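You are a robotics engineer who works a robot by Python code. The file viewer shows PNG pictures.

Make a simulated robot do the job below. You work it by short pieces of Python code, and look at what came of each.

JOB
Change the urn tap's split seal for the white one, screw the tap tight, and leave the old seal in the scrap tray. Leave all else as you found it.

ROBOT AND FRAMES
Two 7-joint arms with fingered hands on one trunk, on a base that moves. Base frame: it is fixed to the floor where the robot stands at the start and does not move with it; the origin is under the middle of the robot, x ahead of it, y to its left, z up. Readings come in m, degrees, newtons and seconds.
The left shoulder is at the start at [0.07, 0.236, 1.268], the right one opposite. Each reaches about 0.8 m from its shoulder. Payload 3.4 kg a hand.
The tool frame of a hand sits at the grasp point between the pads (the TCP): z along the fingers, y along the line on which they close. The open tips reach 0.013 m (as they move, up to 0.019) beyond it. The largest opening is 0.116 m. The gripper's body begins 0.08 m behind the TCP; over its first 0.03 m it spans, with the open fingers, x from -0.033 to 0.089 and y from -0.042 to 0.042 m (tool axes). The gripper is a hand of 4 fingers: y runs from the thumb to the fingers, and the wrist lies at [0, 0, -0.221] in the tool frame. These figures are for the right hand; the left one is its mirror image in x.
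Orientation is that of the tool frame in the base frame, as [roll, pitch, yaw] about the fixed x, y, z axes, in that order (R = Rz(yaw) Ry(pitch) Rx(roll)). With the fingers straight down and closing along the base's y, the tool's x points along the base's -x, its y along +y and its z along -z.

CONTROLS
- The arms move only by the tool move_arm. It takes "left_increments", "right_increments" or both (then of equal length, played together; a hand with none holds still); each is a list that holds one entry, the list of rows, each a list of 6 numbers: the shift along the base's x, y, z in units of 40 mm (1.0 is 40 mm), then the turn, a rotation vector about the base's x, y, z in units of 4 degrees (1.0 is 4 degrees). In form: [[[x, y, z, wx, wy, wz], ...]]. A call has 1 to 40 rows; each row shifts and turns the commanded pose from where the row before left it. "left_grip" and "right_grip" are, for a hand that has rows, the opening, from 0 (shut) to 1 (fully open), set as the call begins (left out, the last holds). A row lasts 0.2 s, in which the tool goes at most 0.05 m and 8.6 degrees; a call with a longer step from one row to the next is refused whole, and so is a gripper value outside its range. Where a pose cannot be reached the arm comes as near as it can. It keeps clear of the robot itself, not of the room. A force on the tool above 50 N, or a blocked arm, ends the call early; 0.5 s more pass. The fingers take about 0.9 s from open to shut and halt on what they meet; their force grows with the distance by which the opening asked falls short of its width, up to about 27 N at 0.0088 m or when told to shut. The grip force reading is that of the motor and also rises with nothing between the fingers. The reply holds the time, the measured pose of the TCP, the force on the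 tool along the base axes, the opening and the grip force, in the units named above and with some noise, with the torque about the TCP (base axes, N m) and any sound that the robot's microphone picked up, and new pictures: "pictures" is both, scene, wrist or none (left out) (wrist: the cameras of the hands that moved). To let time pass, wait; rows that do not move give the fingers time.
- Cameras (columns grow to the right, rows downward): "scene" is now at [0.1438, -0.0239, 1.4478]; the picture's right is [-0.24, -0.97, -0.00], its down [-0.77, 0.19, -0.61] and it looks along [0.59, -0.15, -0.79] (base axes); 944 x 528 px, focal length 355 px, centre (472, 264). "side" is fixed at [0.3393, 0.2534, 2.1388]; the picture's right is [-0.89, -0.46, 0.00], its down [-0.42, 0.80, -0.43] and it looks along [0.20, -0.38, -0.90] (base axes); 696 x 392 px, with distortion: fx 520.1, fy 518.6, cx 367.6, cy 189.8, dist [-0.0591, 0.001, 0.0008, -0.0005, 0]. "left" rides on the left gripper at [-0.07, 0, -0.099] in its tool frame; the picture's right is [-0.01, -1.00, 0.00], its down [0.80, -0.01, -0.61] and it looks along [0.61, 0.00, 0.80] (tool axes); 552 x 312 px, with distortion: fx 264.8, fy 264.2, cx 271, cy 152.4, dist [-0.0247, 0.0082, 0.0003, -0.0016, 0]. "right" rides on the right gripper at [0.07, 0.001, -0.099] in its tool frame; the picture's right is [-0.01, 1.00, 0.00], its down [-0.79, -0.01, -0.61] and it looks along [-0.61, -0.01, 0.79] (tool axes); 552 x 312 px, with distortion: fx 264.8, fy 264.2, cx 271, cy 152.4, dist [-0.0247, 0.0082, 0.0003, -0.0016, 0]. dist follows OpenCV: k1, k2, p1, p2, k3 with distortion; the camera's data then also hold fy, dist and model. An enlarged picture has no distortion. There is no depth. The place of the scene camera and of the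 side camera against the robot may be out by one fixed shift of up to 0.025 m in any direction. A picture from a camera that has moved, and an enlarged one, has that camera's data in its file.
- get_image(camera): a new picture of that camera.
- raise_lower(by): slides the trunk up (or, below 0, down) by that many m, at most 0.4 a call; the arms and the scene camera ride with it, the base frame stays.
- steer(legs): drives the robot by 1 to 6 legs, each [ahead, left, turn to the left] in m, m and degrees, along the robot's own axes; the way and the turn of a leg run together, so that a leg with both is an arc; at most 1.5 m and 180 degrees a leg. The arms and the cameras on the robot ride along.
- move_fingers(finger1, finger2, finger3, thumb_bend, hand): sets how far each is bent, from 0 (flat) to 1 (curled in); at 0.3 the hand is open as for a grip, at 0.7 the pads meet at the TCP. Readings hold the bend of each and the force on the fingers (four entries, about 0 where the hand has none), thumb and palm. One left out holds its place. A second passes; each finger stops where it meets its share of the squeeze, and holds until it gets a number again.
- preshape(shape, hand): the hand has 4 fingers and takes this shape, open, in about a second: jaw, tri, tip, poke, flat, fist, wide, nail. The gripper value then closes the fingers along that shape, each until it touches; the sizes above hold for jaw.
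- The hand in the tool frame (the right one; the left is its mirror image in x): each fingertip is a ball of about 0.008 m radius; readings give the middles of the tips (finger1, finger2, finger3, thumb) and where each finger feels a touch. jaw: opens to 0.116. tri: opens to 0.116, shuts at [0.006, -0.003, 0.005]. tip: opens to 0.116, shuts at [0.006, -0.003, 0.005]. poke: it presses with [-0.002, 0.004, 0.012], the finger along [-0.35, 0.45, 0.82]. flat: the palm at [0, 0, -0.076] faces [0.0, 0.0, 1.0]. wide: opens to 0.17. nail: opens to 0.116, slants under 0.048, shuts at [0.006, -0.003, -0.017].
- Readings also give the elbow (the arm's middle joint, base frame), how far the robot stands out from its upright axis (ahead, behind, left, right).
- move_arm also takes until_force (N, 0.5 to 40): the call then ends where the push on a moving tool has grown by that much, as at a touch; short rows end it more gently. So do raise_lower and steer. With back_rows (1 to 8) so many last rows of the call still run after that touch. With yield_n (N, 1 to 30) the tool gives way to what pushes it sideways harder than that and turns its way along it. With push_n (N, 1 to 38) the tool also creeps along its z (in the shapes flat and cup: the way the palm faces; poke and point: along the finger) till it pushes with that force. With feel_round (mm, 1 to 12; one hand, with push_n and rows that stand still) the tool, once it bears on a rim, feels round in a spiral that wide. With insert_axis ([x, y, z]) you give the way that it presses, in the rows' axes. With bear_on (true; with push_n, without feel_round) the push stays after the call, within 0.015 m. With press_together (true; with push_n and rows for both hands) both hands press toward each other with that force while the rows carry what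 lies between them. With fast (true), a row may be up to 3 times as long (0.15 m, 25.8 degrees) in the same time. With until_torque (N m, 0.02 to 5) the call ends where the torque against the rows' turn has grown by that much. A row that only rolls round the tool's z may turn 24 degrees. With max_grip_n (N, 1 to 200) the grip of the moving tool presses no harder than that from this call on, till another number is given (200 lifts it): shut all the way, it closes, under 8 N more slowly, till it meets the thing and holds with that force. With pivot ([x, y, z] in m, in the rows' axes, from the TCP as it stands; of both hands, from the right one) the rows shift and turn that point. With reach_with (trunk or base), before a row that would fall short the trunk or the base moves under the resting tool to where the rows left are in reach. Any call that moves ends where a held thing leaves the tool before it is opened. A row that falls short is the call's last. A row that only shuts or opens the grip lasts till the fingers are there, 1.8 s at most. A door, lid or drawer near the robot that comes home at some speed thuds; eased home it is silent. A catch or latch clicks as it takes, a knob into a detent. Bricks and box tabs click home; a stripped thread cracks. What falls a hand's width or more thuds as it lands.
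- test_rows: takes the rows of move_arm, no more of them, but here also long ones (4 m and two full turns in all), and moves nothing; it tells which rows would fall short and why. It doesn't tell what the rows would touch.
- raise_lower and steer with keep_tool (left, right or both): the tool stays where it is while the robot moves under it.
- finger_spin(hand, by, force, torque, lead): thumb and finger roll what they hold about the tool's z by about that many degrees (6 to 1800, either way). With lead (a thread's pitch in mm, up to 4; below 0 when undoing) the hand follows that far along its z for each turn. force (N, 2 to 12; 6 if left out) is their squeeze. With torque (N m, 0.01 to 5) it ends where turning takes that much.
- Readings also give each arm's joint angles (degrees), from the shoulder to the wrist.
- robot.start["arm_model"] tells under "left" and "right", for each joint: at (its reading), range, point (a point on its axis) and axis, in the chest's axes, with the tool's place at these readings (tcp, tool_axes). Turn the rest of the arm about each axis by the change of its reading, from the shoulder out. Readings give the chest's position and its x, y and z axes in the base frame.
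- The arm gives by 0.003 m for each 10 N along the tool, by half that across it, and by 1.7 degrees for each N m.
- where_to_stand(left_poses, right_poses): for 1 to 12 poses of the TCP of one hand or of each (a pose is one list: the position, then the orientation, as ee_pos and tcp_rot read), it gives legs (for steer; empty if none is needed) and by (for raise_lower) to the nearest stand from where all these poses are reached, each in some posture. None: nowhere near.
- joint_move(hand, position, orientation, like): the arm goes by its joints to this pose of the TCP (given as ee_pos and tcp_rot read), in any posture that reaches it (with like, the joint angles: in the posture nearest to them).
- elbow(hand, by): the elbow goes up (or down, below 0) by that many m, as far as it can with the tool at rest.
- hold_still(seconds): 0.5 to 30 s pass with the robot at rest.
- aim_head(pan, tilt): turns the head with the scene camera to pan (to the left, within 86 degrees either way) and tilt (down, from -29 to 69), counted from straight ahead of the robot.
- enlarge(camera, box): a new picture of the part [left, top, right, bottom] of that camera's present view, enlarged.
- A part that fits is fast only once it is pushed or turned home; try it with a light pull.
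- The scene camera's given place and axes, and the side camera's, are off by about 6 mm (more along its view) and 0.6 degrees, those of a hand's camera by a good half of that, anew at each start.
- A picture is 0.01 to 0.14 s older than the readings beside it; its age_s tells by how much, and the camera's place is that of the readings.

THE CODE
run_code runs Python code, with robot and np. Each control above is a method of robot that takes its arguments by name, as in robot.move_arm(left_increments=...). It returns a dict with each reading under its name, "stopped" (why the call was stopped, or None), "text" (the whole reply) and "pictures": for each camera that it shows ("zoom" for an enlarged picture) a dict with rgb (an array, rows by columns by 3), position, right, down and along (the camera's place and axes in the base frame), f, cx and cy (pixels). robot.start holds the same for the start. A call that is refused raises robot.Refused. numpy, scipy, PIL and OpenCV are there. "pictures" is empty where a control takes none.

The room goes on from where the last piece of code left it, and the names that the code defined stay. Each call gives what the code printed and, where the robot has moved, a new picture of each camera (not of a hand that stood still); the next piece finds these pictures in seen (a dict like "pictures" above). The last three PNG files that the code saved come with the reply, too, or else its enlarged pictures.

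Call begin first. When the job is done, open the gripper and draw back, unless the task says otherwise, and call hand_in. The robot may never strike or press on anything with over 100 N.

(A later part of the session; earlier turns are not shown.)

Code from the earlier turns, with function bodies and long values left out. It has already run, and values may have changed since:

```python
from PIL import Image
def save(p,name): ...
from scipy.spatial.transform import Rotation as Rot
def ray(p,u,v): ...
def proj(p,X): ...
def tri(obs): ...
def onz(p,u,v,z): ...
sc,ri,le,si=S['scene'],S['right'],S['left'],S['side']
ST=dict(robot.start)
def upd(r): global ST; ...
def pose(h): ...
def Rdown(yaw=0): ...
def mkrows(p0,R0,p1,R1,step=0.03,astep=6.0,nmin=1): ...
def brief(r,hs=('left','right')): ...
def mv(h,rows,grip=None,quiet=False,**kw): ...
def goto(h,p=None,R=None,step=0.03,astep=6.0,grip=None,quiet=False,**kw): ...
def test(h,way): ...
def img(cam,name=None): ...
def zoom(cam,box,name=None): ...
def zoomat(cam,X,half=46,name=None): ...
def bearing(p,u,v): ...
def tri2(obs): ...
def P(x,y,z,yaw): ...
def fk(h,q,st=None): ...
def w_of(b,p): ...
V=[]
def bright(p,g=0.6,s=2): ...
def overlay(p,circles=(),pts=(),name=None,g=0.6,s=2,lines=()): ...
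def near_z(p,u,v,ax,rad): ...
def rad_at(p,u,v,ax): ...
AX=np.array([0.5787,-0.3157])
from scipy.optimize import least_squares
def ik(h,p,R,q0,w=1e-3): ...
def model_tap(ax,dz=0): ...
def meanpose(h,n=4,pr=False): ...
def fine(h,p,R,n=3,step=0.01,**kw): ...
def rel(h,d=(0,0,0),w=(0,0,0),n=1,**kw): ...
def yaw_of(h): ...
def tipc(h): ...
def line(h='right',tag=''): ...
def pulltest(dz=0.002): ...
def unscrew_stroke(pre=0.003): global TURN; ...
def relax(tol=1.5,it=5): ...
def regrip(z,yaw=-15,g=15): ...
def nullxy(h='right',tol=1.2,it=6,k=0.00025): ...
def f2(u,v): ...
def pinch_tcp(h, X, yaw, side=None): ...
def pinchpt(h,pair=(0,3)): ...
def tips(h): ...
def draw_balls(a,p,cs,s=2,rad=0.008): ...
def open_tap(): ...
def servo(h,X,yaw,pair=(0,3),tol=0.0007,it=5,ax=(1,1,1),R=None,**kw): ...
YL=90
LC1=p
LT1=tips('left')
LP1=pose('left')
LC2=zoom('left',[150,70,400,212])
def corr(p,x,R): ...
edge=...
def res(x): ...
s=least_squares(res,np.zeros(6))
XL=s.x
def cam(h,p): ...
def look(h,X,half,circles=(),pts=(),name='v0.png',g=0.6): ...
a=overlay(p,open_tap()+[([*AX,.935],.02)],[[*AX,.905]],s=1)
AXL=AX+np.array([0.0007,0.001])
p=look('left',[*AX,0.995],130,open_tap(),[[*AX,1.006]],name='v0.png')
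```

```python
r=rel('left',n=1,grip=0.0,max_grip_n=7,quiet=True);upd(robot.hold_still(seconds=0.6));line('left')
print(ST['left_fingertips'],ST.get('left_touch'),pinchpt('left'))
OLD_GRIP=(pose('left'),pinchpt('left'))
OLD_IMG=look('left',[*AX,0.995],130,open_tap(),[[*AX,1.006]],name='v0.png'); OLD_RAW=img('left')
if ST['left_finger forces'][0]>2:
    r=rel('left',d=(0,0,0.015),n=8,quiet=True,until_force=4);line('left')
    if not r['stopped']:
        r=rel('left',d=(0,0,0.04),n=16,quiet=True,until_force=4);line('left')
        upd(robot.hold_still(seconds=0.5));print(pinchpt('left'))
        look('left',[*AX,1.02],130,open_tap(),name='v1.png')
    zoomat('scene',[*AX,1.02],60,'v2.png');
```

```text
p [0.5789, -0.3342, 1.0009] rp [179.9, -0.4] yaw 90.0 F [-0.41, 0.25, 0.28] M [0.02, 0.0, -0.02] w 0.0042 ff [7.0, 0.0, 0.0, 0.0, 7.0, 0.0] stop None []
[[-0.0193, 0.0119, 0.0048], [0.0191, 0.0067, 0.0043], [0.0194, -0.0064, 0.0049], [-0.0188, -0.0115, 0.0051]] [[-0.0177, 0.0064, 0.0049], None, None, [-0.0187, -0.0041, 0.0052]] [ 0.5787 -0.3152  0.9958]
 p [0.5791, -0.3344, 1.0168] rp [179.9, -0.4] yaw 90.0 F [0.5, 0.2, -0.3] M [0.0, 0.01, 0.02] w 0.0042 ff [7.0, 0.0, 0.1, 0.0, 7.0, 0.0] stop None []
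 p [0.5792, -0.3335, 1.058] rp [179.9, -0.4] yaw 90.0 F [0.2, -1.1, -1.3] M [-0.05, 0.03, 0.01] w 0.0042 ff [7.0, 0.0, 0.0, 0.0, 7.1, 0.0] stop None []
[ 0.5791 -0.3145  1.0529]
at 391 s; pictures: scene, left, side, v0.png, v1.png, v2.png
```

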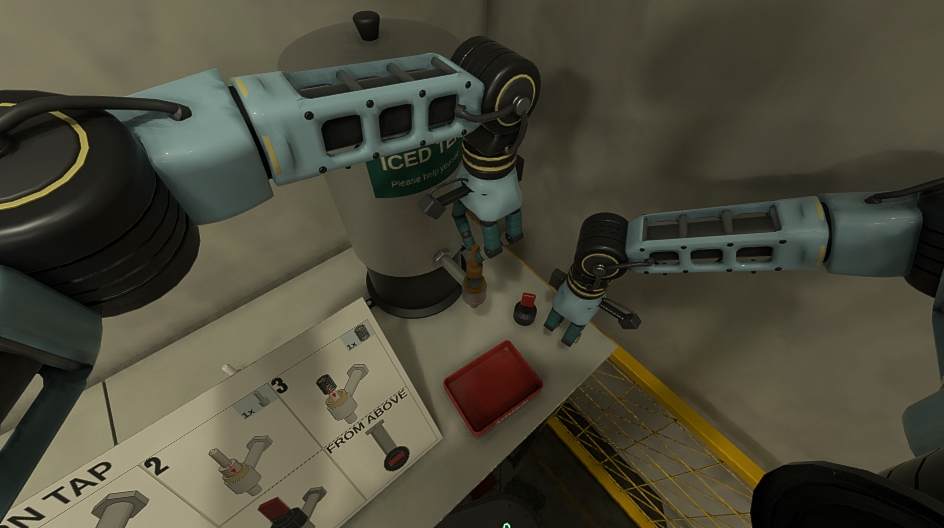

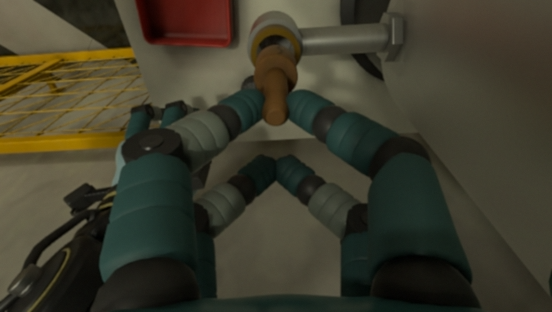

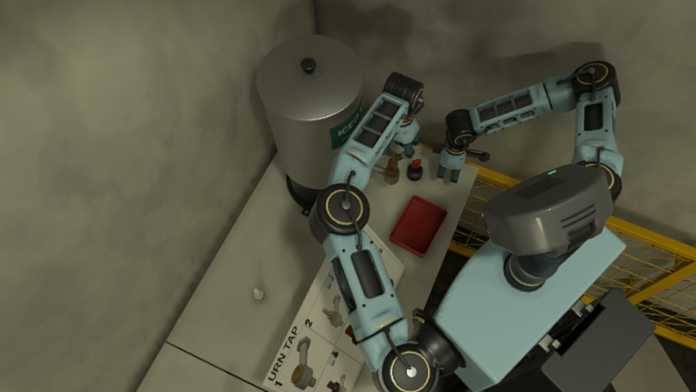

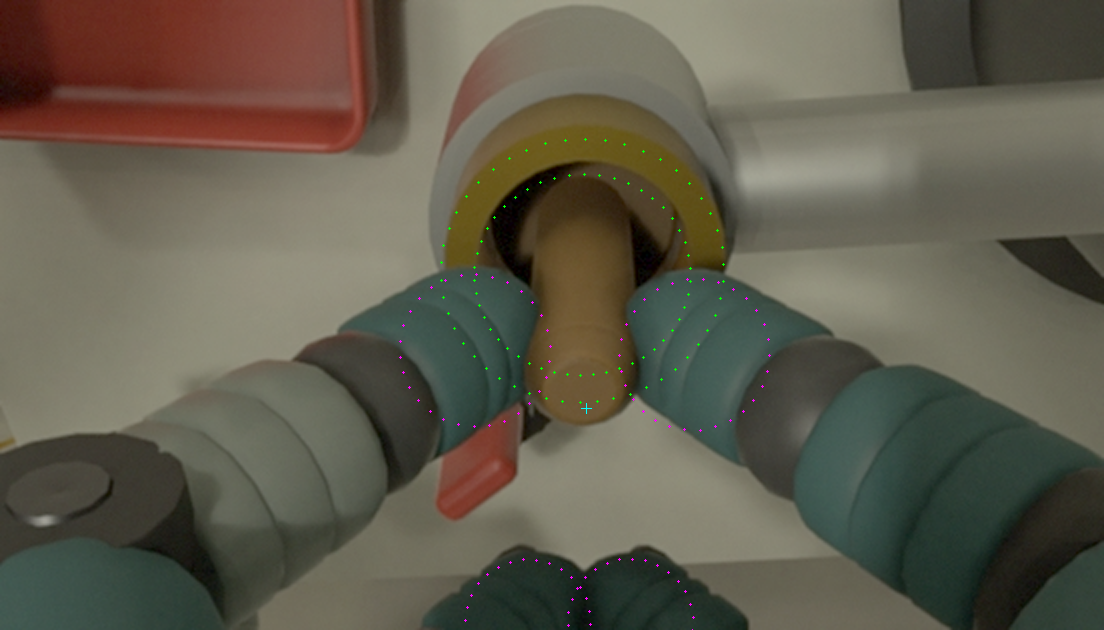

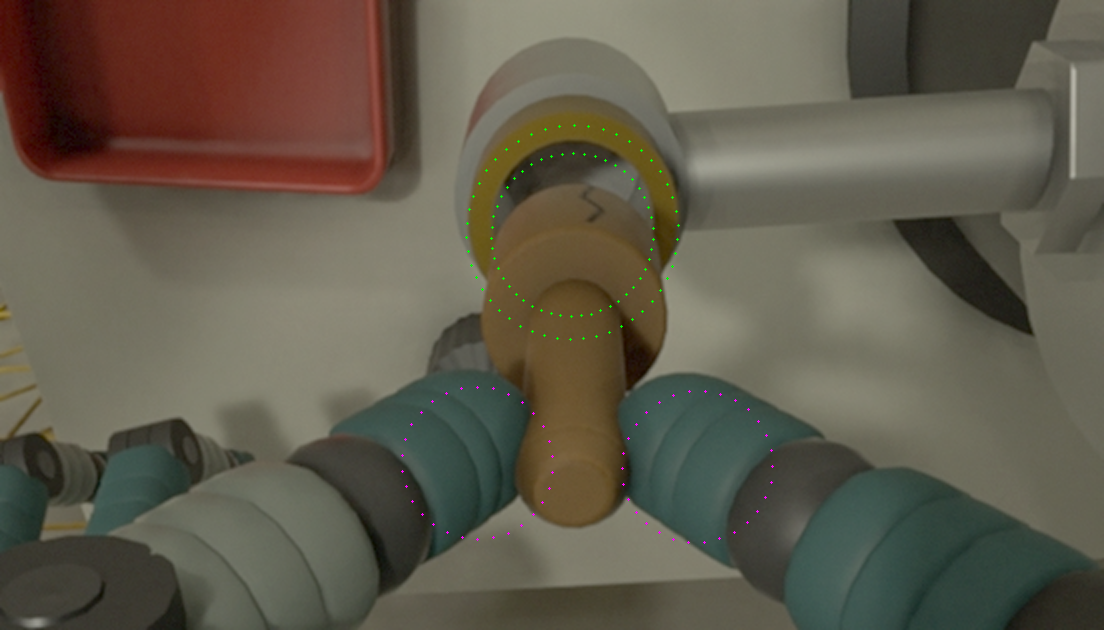

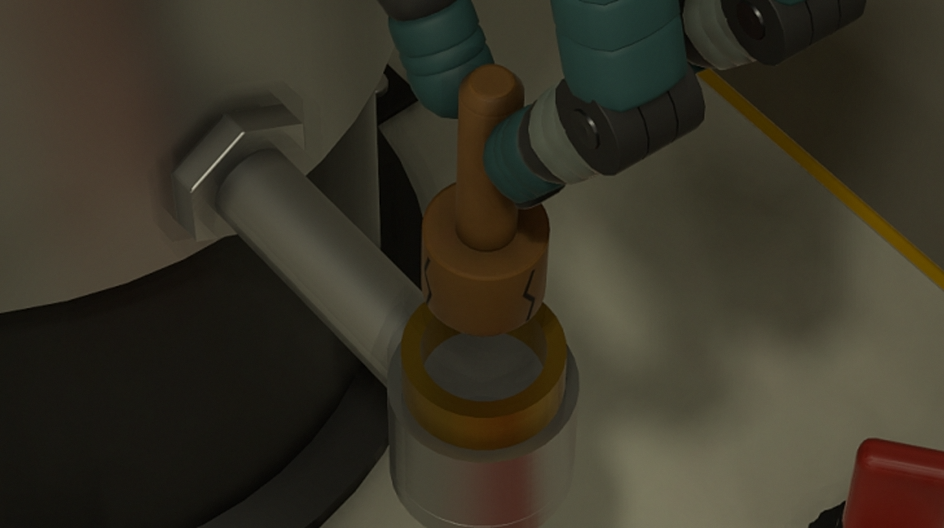

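```python
OLD_HELD=zoom('left',[210,25,345,135]); OLD_HELD_pose=(pose('left'),pinchpt('left'))
rel('left',d=(0,0,0.02),n=3,quiet=True)
zoomat('scene',[*AX,0.99],60,'v2.png')
r=goto('left',pinch_tcp('left',[0.47,-0.26,1.07],YL),Rdown(YL),step=0.015)
r=goto('left',pinch_tcp('left',[0.47,-0.26,0.93],YL),Rdown(YL),step=0.015)
upd(robot.hold_still(seconds=0.5))
p=cam('left',img('left'))
overlay(p,[([0.47,-0.26,0.785],.012)],name='v0.png');
```

```text
t=394.3 stop=None
 left p=[0.4687, -0.2785, 1.0731] rot=[-180.0, 0.2, -90.0] F=[-0.1, -0.8, -0.4] M=[-0.03, 0.03, 0.0] w=0.0042 gf=7.1 q=[106.5, -4.1, -98.1, 93.1, -74.0, 80.3, 115.0] elb=[0.5663, 0.0099, 1.3402]
  left joints allow a turn about the tool's z of: [280.0, -60.0]
t=396.7 stop=None
 left p=[0.4709, -0.2797, 0.9372] rot=[-179.9, -0.1, -90.0] F=[0.1, 0.0, -0.4] M=[-0.02, 0.01, 0.0] w=0.0042 gf=6.8 q=[93.7, -8.3, -112.3, 88.9, -85.8, 67.1, 116.1] elb=[0.5664, -0.0123, 1.2745]
  left joints allow a turn about the tool's z of: [280.0, -60.0]
at 397 s; pictures: scene, left, side, v2.png, v0.png
```

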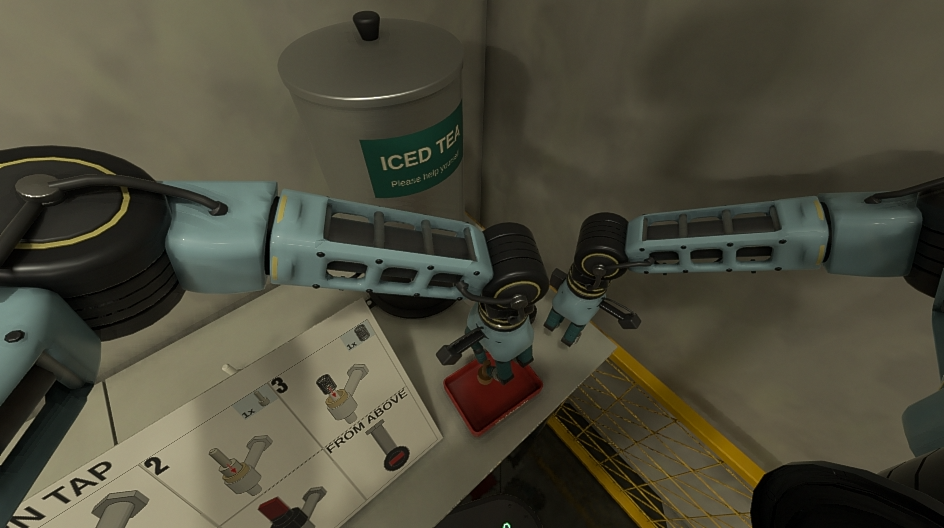

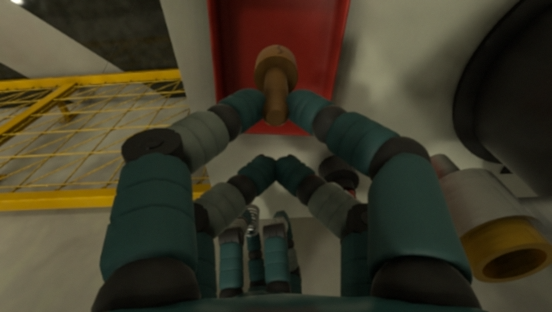

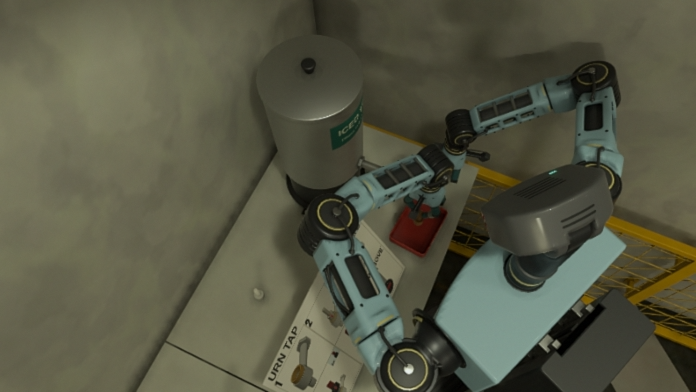

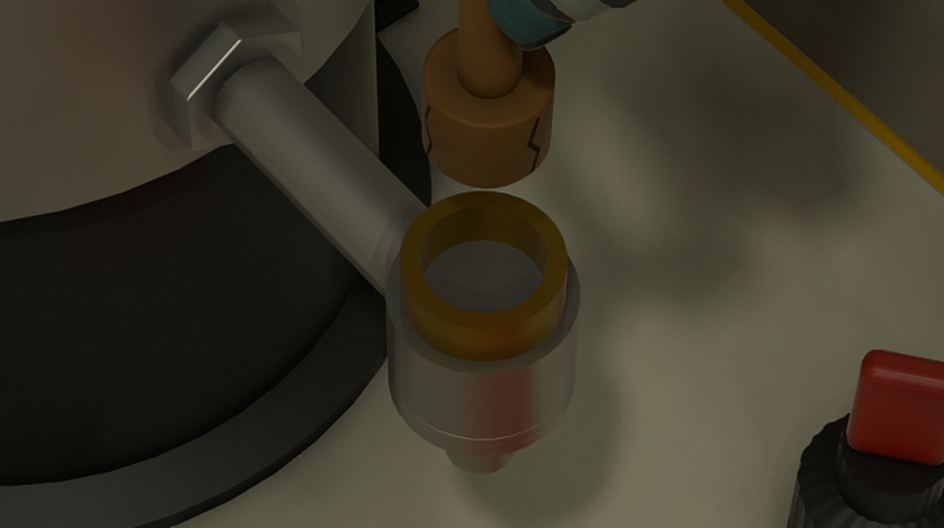

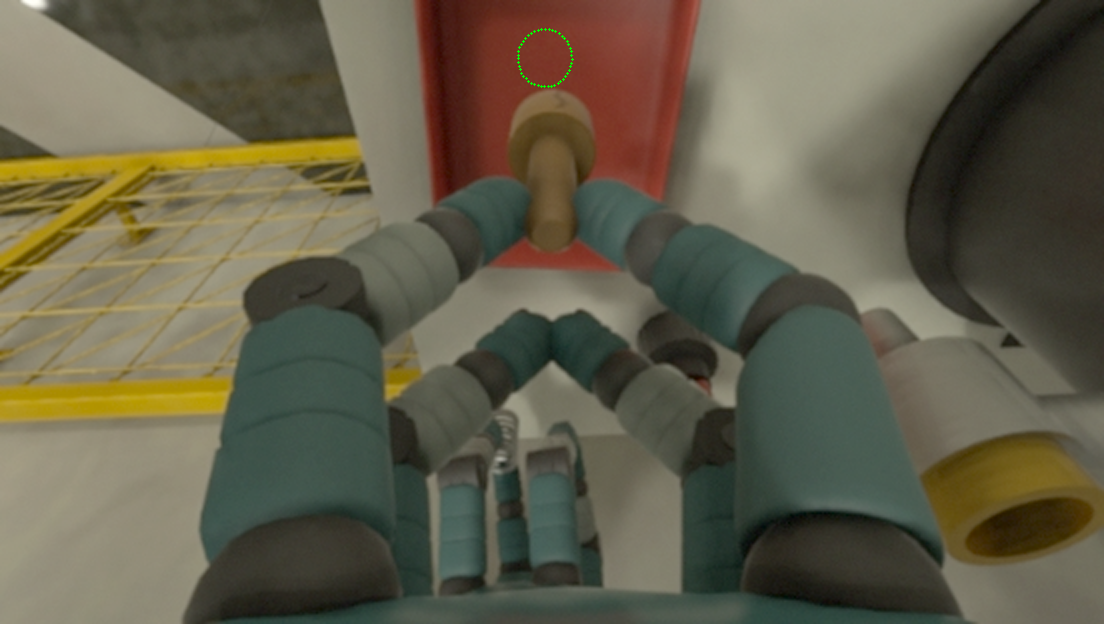

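```python
r=goto('left',pinch_tcp('left',[0.471,-0.26,0.86],YL),Rdown(YL),step=0.01,until_force=3)
if not r['stopped']:
    r=rel('left',d=(0,0,-0.04),n=30,until_force=2)
upd(robot.hold_still(seconds=0.6));line('left');print(pinchpt('left'))
zoomat('scene',[0.47,-0.27,0.82],70,'v2.png');
```

```text
t=400.5 stop=None
 left p=[0.4715, -0.2757, 0.8644] rot=[-179.9, -0.2, -90.0] F=[0.4, 1.1, -0.8] M=[-0.01, -0.02, -0.01] w=0.0042 gf=7.0 q=[85.4, -11.3, -119.4, 82.2, -91.1, 61.0, 115.4] elb=[0.5567, -0.0198, 1.2319]
  left joints allow a turn about the tool's z of: [280.0, -50.0]
t=404.2 stop=stopped in row 16 (left hand): the force on the tool changed by as much as was asked; the commanded pose now lies on the row's line, as far along as the tool got
 left p=[0.4715, -0.2771, 0.8442] rot=[-179.9, -0.2, -90.0] F=[-0.2, -0.9, 0.3] M=[0.01, 0.04, -0.04] w=0.0043 gf=6.8 q=[81.4, -11.6, -119.4, 79.3, -94.1, 61.1, 114.6] elb=[0.5524, -0.0185, 1.2139]
  left joints allow a turn about the tool's z of: [280.0, -60.0] | stopped in row 16 (left hand): the force on the tool changed by as much as was asked; the commanded pose now lies on the row's line, as far along as the tool got
 p [0.4715, -0.2771, 0.8443] rp [-179.9, -0.2] yaw 90.0 F [-0.47, -0.23, -0.17] M [0.02, 0.02, 0.02] w 0.0043 ff [7.5, 0.0, 0.1, 0.1, 7.4, 0.1] stop None []
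[ 0.4713 -0.2581  0.8393]
at 405 s; pictures: scene, left, side, v2.png
```

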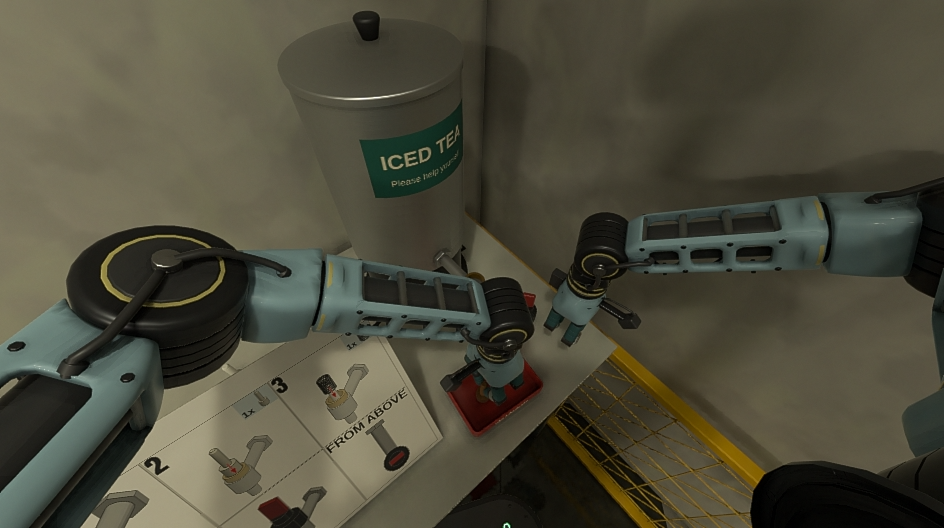

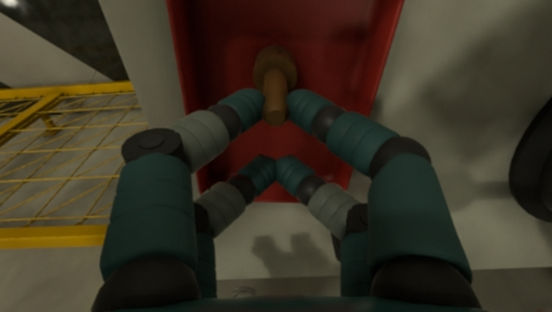

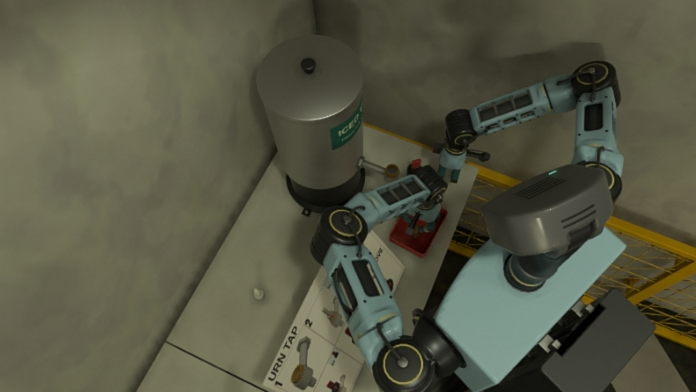

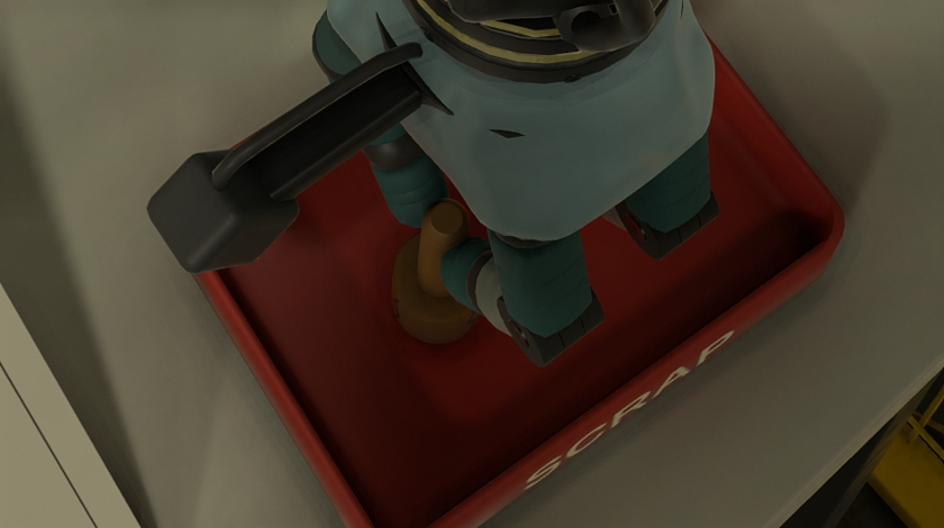

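```python
rel('left',n=2,grip=0.15,quiet=True);rel('left',n=1,grip=0.32,quiet=True);line('left')
rel('left',d=(0,0,0.04),n=6,quiet=True)
r=goto('left',[0.47,-0.26,1.13],Rdown(YL),step=0.025,quiet=True)
r=goto('left',[0.58,-0.03,1.16],Rdown(YL),step=0.03,quiet=True)
r=goto('left',[0.755,0.09,1.13],Rdown(YL),step=0.03)
line('right')
zoomat('scene',[0.47,-0.27,0.82],70,'v2.png');
print(tri([(si,259.5,295),(V[2],280,250)]),tri([(si,256.7,290),(V[2],278,298)]))
```

```text
p [0.4719, -0.2761, 0.8453] rp [-179.9, -0.2] yaw 90.0 F [0.17, 0.08, -0.08] M [0.02, -0.02, 0.0] w 0.0371 ff [0.0, 0.0, 0.0, 0.0, 0.1, 0.0] stop None []
t=417.1 stop=None
 left p=[0.754, 0.0897, 1.1316] rot=[-179.8, -0.4, -90.1] F=[0.5, 0.2, 0.5] M=[0.03, -0.01, 0.0] w=0.0372 gf=0.1 q=[103.7, 65.1, -92.4, 98.4, -82.8, 98.5, 54.0] elb=[0.5493, 0.3179, 1.3037]
  left joints allow a turn about the tool's z of: [220.0, -120.0]
 p [0.4646, -0.4374, 0.8678] rp [-180.0, 0.1] yaw 14.8 F [-0.8, 0.1, -0.2] M [-0.04, 0.0, -0.03] w 0.0127 ff [5.2, 0.1, 0.0, 0.0, 5.2, 0.0] stop None []
(array([0.751 , 0.086 , 0.7838]), [0.0019, 0.0019]) (array([0.7496, 0.0848, 0.8459]), [0.0061, 0.0061])
at 417 s; pictures: scene, left, side, v2.png
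```

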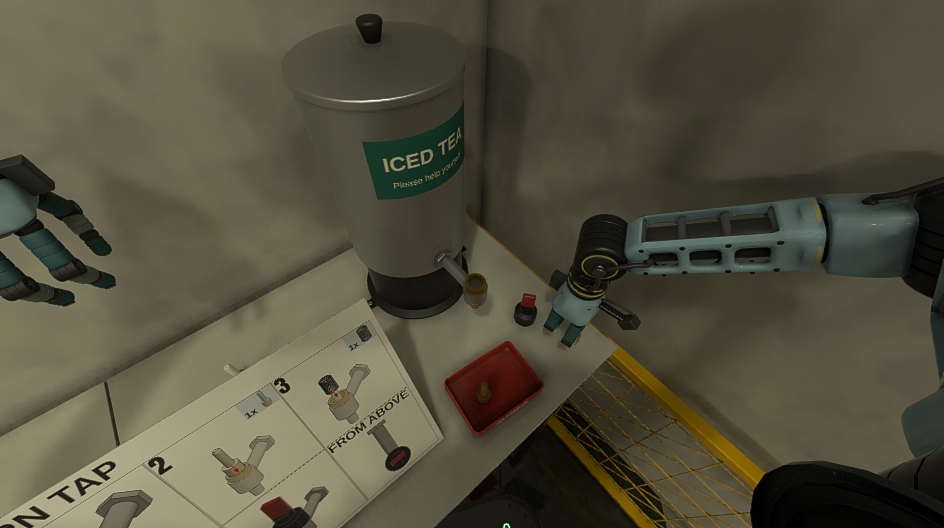

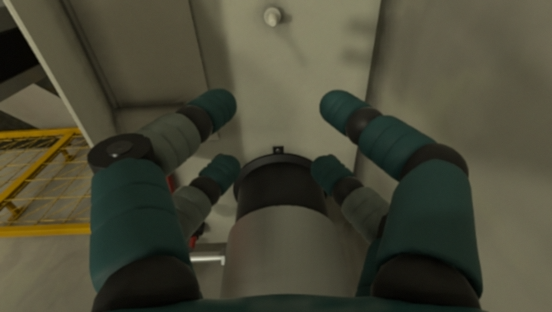

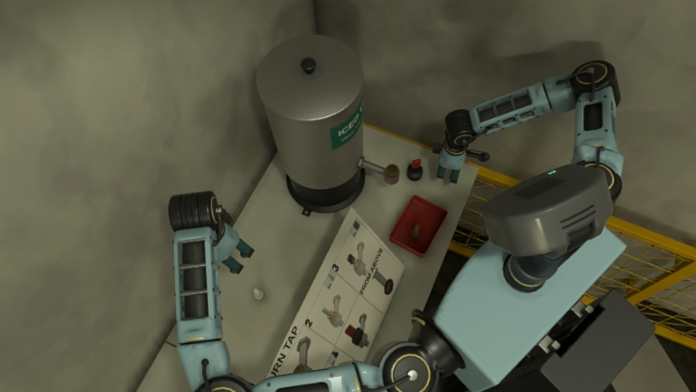

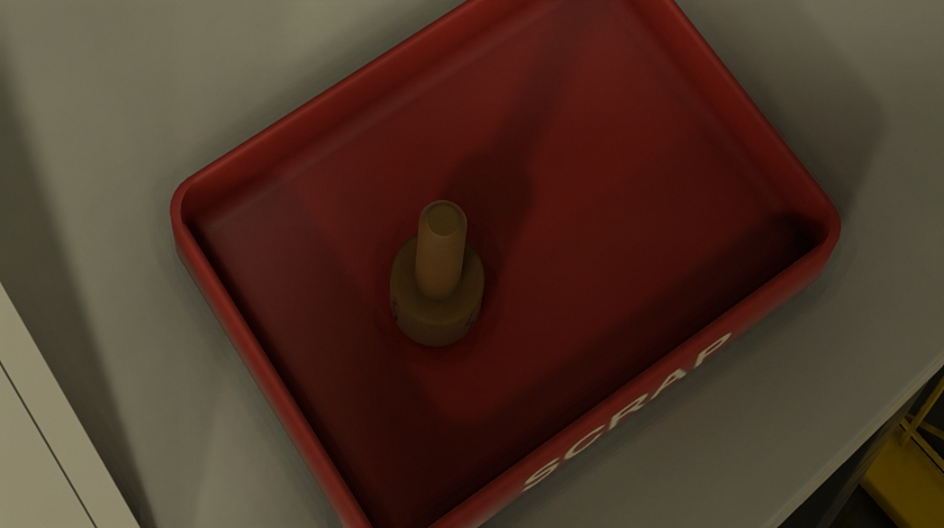

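```python
NS=np.array([0.751,0.086]);ZT=0.783
def seal_model(c,z0): return [([*c,z0],.012),([*c,z0+.02],.012),([*c,z0+.06],.006)]
r=goto('left',pinch_tcp('left',[*NS,0.97],YL),Rdown(YL),step=0.02)
r=goto('left',pinch_tcp('left',[*NS,0.88],20),Rdown(20),step=0.012,until_force=4)
upd(robot.hold_still(seconds=0.5))
N1=look('left',[*NS,0.82],100,seal_model(NS,ZT),[[*NS,ZT+.064]],name='v0.png')
r=goto('left',pinch_tcp('left',[*NS,0.88],YL),Rdown(YL),step=0.012)
upd(robot.hold_still(seconds=0.5))
N2=look('left',[*NS,0.82],100,seal_model(NS,ZT),[[*NS,ZT+.064]],name='v1.png')
```

```text
t=419.6 stop=None
 left p=[0.7503, 0.0668, 0.9737] rot=[-179.9, 0.3, -90.1] F=[0.1, 0.4, 0.2] M=[0.0, -0.05, 0.01] w=0.0372 gf=0.0 q=[88.0, 61.0, -100.9, 97.9, -93.1, 77.8, 57.6] elb=[0.5654, 0.302, 1.2627]
  left joints allow a turn about the tool's z of: [230.0, -110.0]
t=423.7 stop=None
 left p=[0.7328, 0.0788, 0.8861] rot=[179.8, -0.4, -160.0] F=[0.2, 0.1, -0.8] M=[0.03, 0.01, -0.02] w=0.0372 gf=0.1 q=[80.7, 59.9, -107.3, 95.6, -97.4, 65.6, -11.7] elb=[0.5634, 0.299, 1.237]
  left joints allow a turn about the tool's z of: [160.0, -180.0]
t=427.0 stop=None
 left p=[0.7517, 0.0693, 0.8844] rot=[179.8, 0.1, -89.8] F=[0.0, -0.3, -0.1] M=[-0.01, -0.04, 0.01] w=0.0372 gf=0.0 q=[77.3, 56.2, -102.9, 89.8, -97.5, 66.8, 56.5] elb=[0.5698, 0.2823, 1.2303]
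  left joints allow a turn about the tool's z of: [220.0, -110.0]
at 428 s; pictures: scene, left, side, v0.png, v1.png
```

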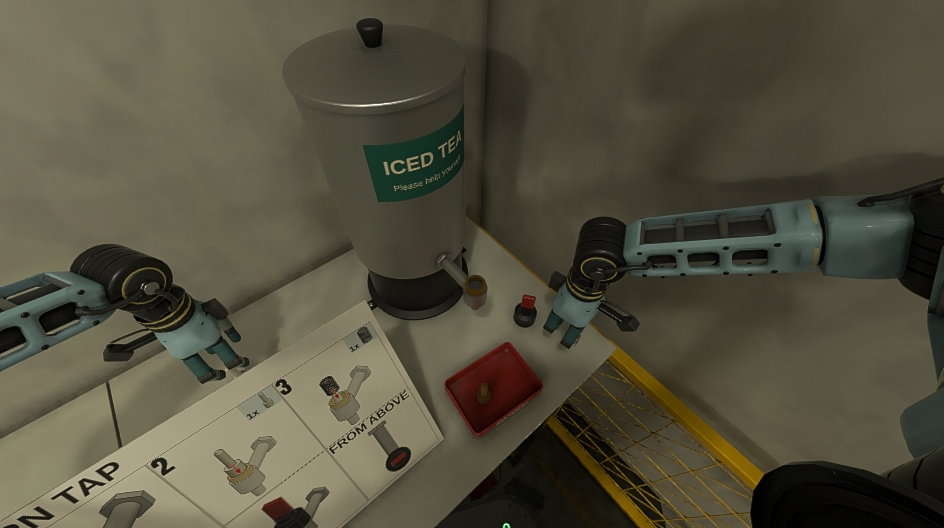

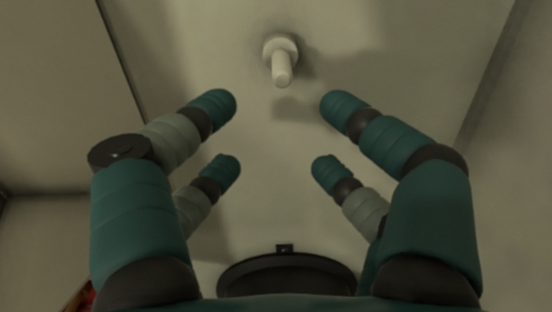

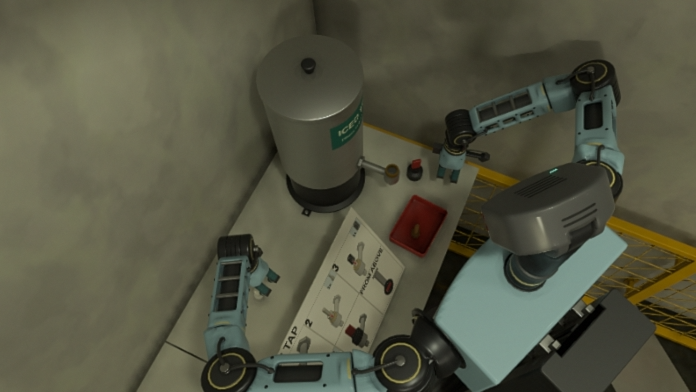

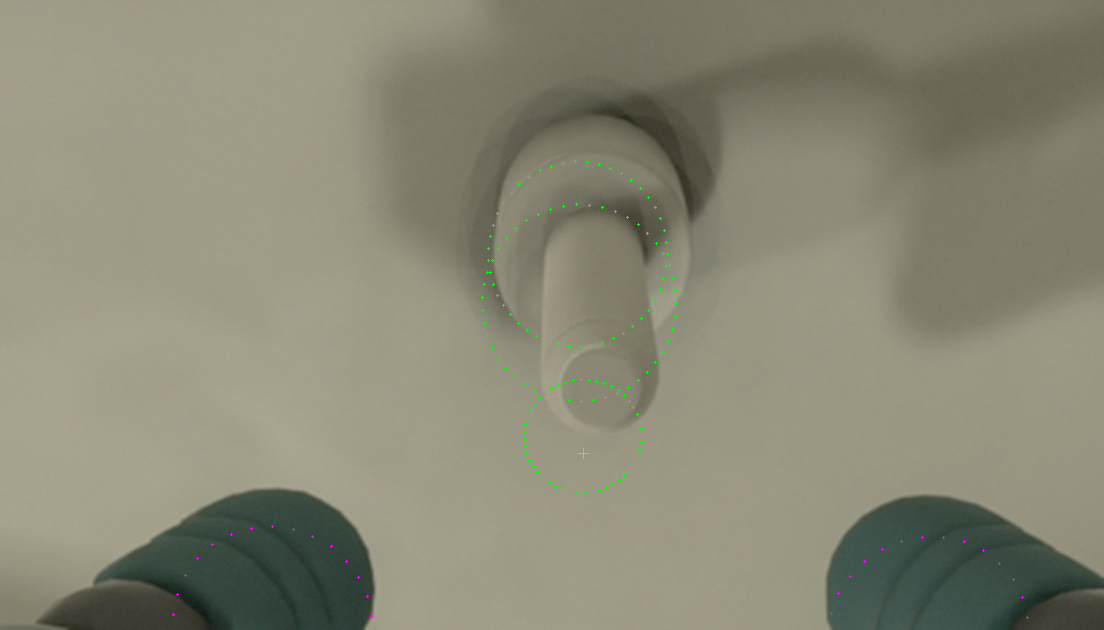

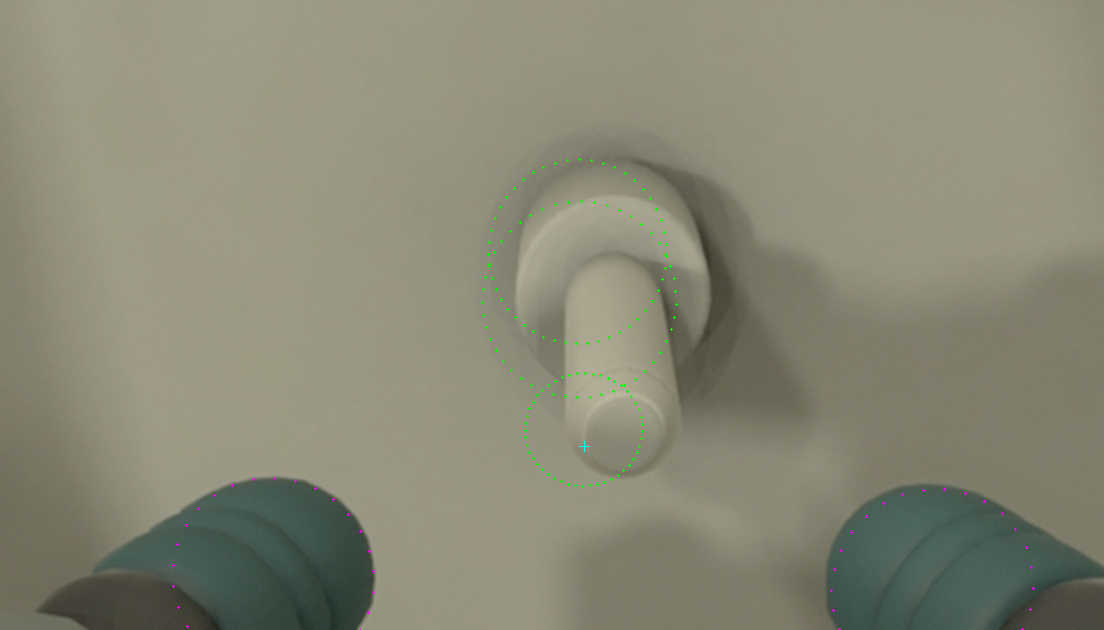

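```python
def to_tool(p,P_):
    t,R=P_;return {'position':R.inv().apply(np.array(p['position'])-t),**{k:R.inv().apply(p[k]) for k in('right','down','along')}}
MOUNT={'left':to_tool(corr(LC1,XL,LP1[1]),LP1)}
print(MOUNT['left']);print(to_tool(N2,pose('left')))
def cam(h,p):
    t,R=pose(h);q=dict(p);m=MOUNT[h];q['position']=t+R.apply(m['position'])
    for k in('right','down','along'):q[k]=R.apply(m[k])
    return q
N2=cam('left',N2)
print(onz(N2,*f2(625,434),ZT+.064),onz(N2,*f2(613,296),ZT+.02))
# N1 with its recorded TCP reading
t1=np.array([0.7328,0.0788,0.8861]);R1=Rot.from_euler('xyz',[179.8,-0.4,-160.0],degrees=True)
q=dict(N1);q['position']=t1+R1.apply(MOUNT['left']['position'])
for k in('right','down','along'):q[k]=R1.apply(MOUNT['left'][k])
print(onz(q,*f2(601,387),ZT+.064),onz(q,*f2(592,252),ZT+.02))
print(tri([(q,*f2(601,387)),(N2,*f2(625,434))]),tri([(q,*f2(592,252)),(N2,*f2(613,296))]))
```

```text
{'position': array([-0.0756,  0.0036, -0.1014]), 'right': array([-0.0101, -1.    , -0.004 ]), 'down': array([ 0.7894, -0.0055, -0.6139]), 'along': array([ 0.6138, -0.0093,  0.7895])}
{'position': array([-0.0759,  0.0042, -0.1   ]), 'right': array([-0.0102, -0.9999, -0.0055]), 'down': array([ 0.788 , -0.0046, -0.6158]), 'along': array([ 0.6156, -0.0106,  0.788 ])}
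[0.7555 0.0868 0.847 ] [0.7555 0.0866 0.803 ]
[0.7547 0.0855 0.847 ] [0.7548 0.0856 0.803 ]
(array([0.7551, 0.0861, 0.8468]), [0.0007, 0.0007]) (array([0.7552, 0.0862, 0.8033]), [0.0006, 0.0006])
at 428 s; pictures: none, as the robot has not moved
```

```python
NS=np.array([0.7554,0.0865])
servo('left',[*NS,0.862],YL,until_force=3,tol=0.001)
servo('left',[*NS,0.8365],YL,until_force=3)
N3=look('left',[*NS,0.83],130,seal_model(NS,ZT),[[*NS,ZT+.064]],name='v0.png')
```

```text
pinch at [0.7555 0.0865 0.8627] err [-0.0001  0.     -0.0007] rot [179.8, 0.2, -90.1] F [0.4, 0.0, 0.3]
pinch at [0.7553 0.0869 0.836 ] err [ 0.0001 -0.0004  0.0005] rot [179.8, 0.2, -90.0] F [-0.2, -0.1, 0.5]
at 439 s; pictures: scene, left, side, v0.png
```

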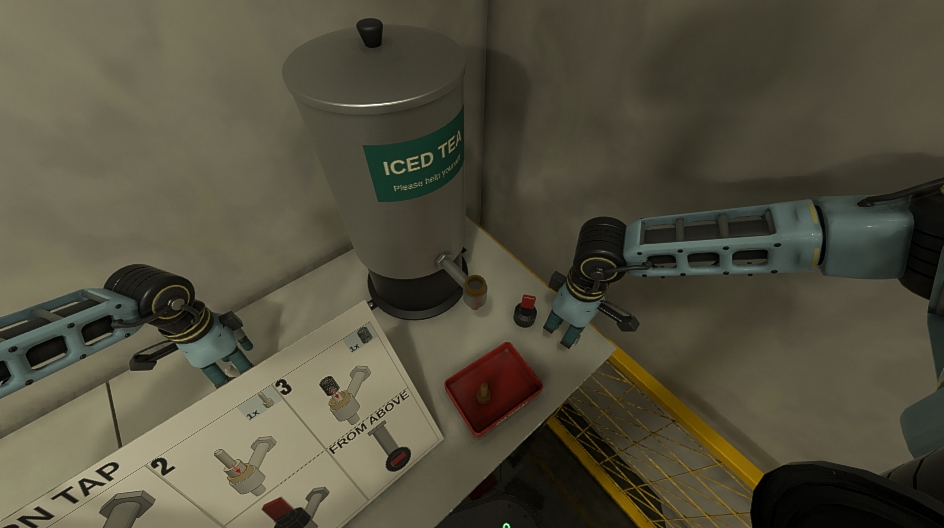

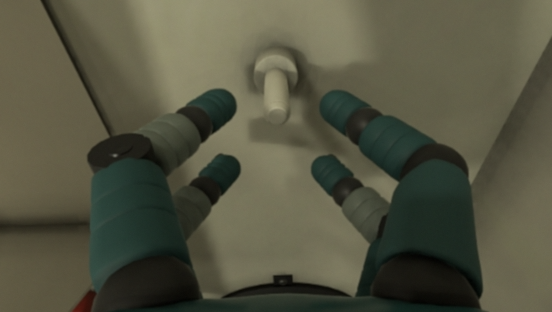

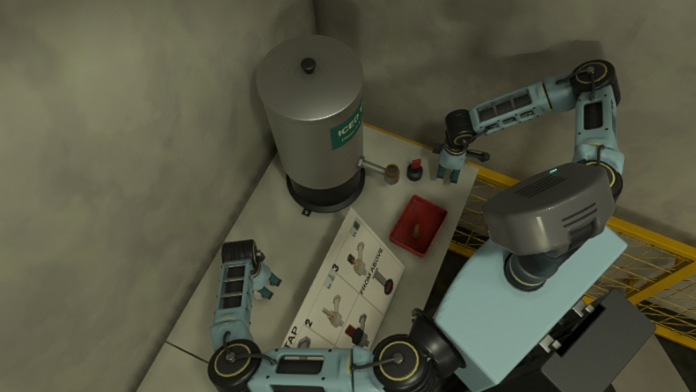

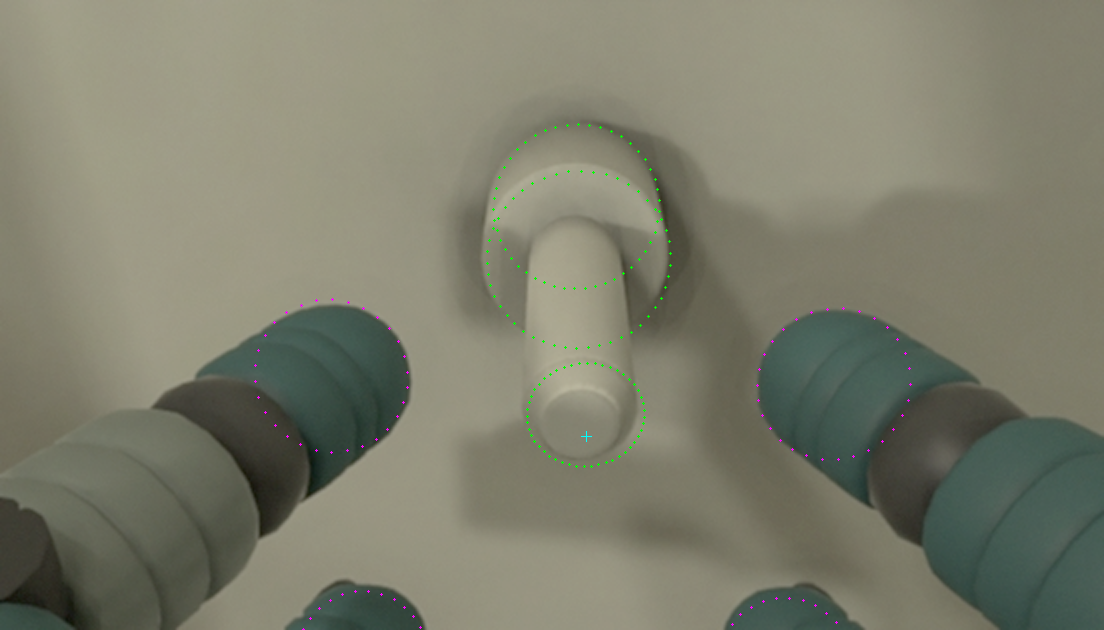

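```python
r=rel('left',n=1,grip=0.0,max_grip_n=7,quiet=True);upd(robot.hold_still(seconds=0.6));line('left')
print(ST['left_fingertips'],ST.get('left_touch'),pinchpt('left'))
NEW_GRIP=(pose('left'),pinchpt('left'))
if ST['left_finger forces'][0]>2:
    r=rel('left',d=(0,0,0.03),n=6,quiet=True);upd(robot.hold_still(seconds=0.5));line('left')
    NEW_HELD=zoom('left',[210,25,345,135])
    a=np.hstack([bright(OLD_HELD,s=2),bright(NEW_HELD,s=2)]);Image.fromarray(a).save('v0.png')
    b=(bright(OLD_HELD,s=2)*0.5+bright(NEW_HELD,s=2)*0.5).astype(np.uint8);Image.fromarray(b).save('v1.png')
```

```text
p [0.7549, 0.0679, 0.8413] rp [179.8, 0.2] yaw 90.0 F [-0.11, -0.42, 0.32] M [0.03, 0.04, -0.01] w 0.0073 ff [5.5, 0.0, 0.1, 0.0, 5.5, 0.0] stop None []
[[-0.0191, 0.0097, 0.0034], [0.0188, 0.0056, 0.0042], [0.0188, -0.0056, 0.0045], [-0.0191, -0.013, 0.0045]] [[-0.0188, 0.0037, 0.0037], None, None, [-0.0188, -0.0071, 0.0045]] [0.7565 0.087  0.8374]
 p [0.7552, 0.0686, 0.8716] rp [179.8, 0.2] yaw 89.9 F [0.14, 0.24, -0.47] M [0.0, -0.02, 0.02] w 0.0076 ff [6.5, 0.0, 0.0, 0.0, 6.5, 0.0] stop None []
at 443 s; pictures: scene, left, side, v1.png
```

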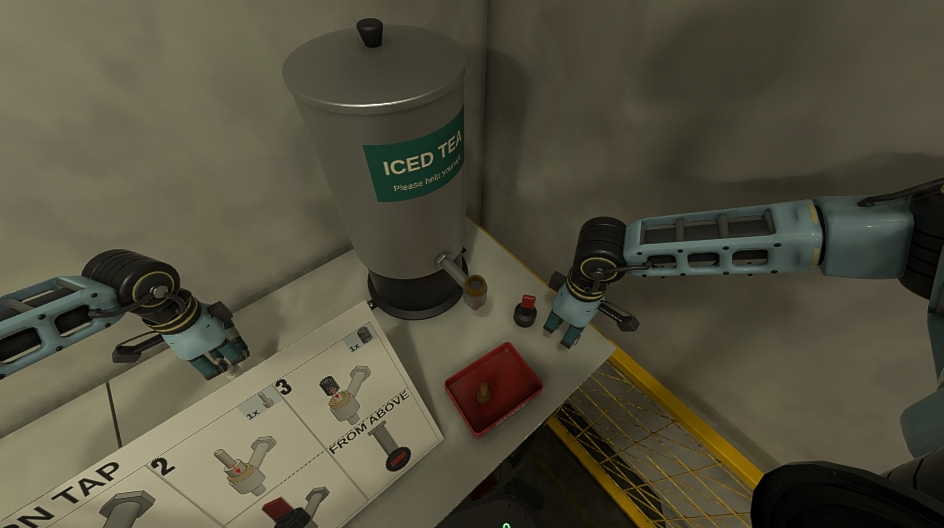

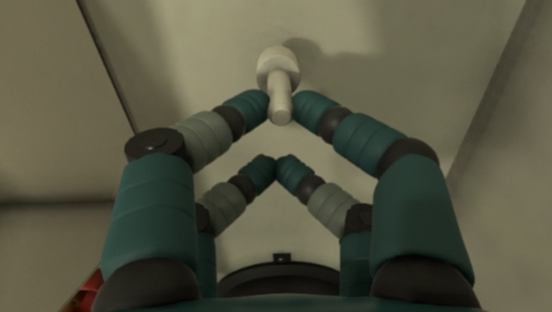

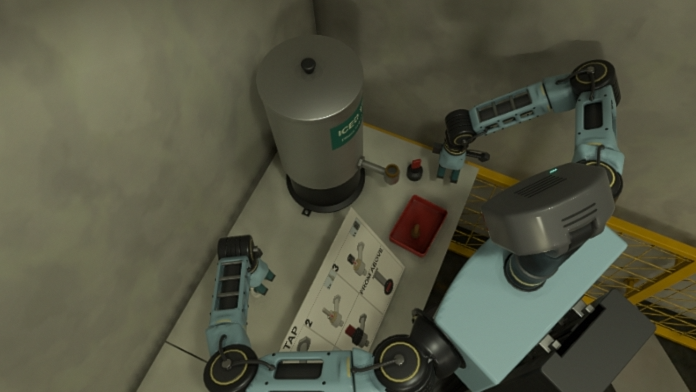

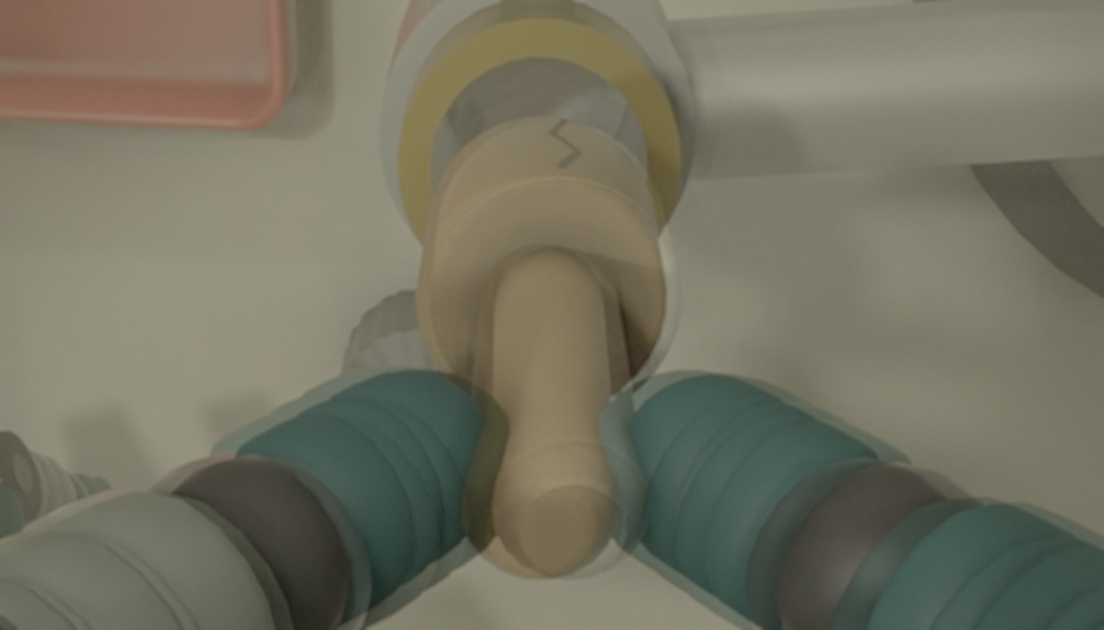

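```python
r=goto('left',[0.755,0.069,1.15],Rdown(YL),step=0.02,quiet=True)
r=goto('left',[0.58,-0.05,1.15],Rdown(YL),step=0.02,quiet=True)
r=goto('left',[0.56,-0.27,1.11],Rdown(YL),step=0.02,quiet=True)
r=goto('left',pinch_tcp('left',[*AXL,1.06],YL),Rdown(YL),step=0.012)
upd(robot.hold_still(seconds=0.5));line('left');line('right');print(pinchpt('left'))
H1=cam('left',zoom('left',[210,15,345,135]));overlay(H1,open_tap(),name='v0.png')
H2=zoomat('scene',[*AX,1.025],60,'v1.png')
H3=zoomat('side',[*AX,1.02],45,'v2.png')
```

```text
t=455.1 stop=None
 left p=[0.5774, -0.3353, 1.064] rot=[-179.7, -0.1, -90.0] F=[0.1, -0.5, 0.7] M=[0.01, 0.02, 0.02] w=0.0069 gf=7.1 q=[95.9, -12.5, -93.9, 58.9, -82.7, 88.4, 91.5] elb=[0.5555, -0.0283, 1.2916]
  left joints allow a turn about the tool's z of: [260.0, -80.0]
 p [0.5773, -0.3353, 1.064] rp [-179.7, -0.2] yaw 90.0 F [0.02, -0.12, 0.0] M [-0.02, -0.01, 0.0] w 0.0069 ff [6.4, 0.0, 0.1, 0.1, 6.2, 0.0] stop None []
 p [0.4648, -0.4373, 0.8671] rp [179.9, 0.1] yaw 14.8 F [0.04, 0.09, -0.27] M [-0.02, 0.01, 0.0] w 0.0129 ff [6.1, 0.1, 0.0, 0.0, 6.1, 0.1] stop None []
[ 0.579  -0.3162  1.06  ]
at 456 s; pictures: scene, left, side, v0.png, v1.png, v2.png
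```

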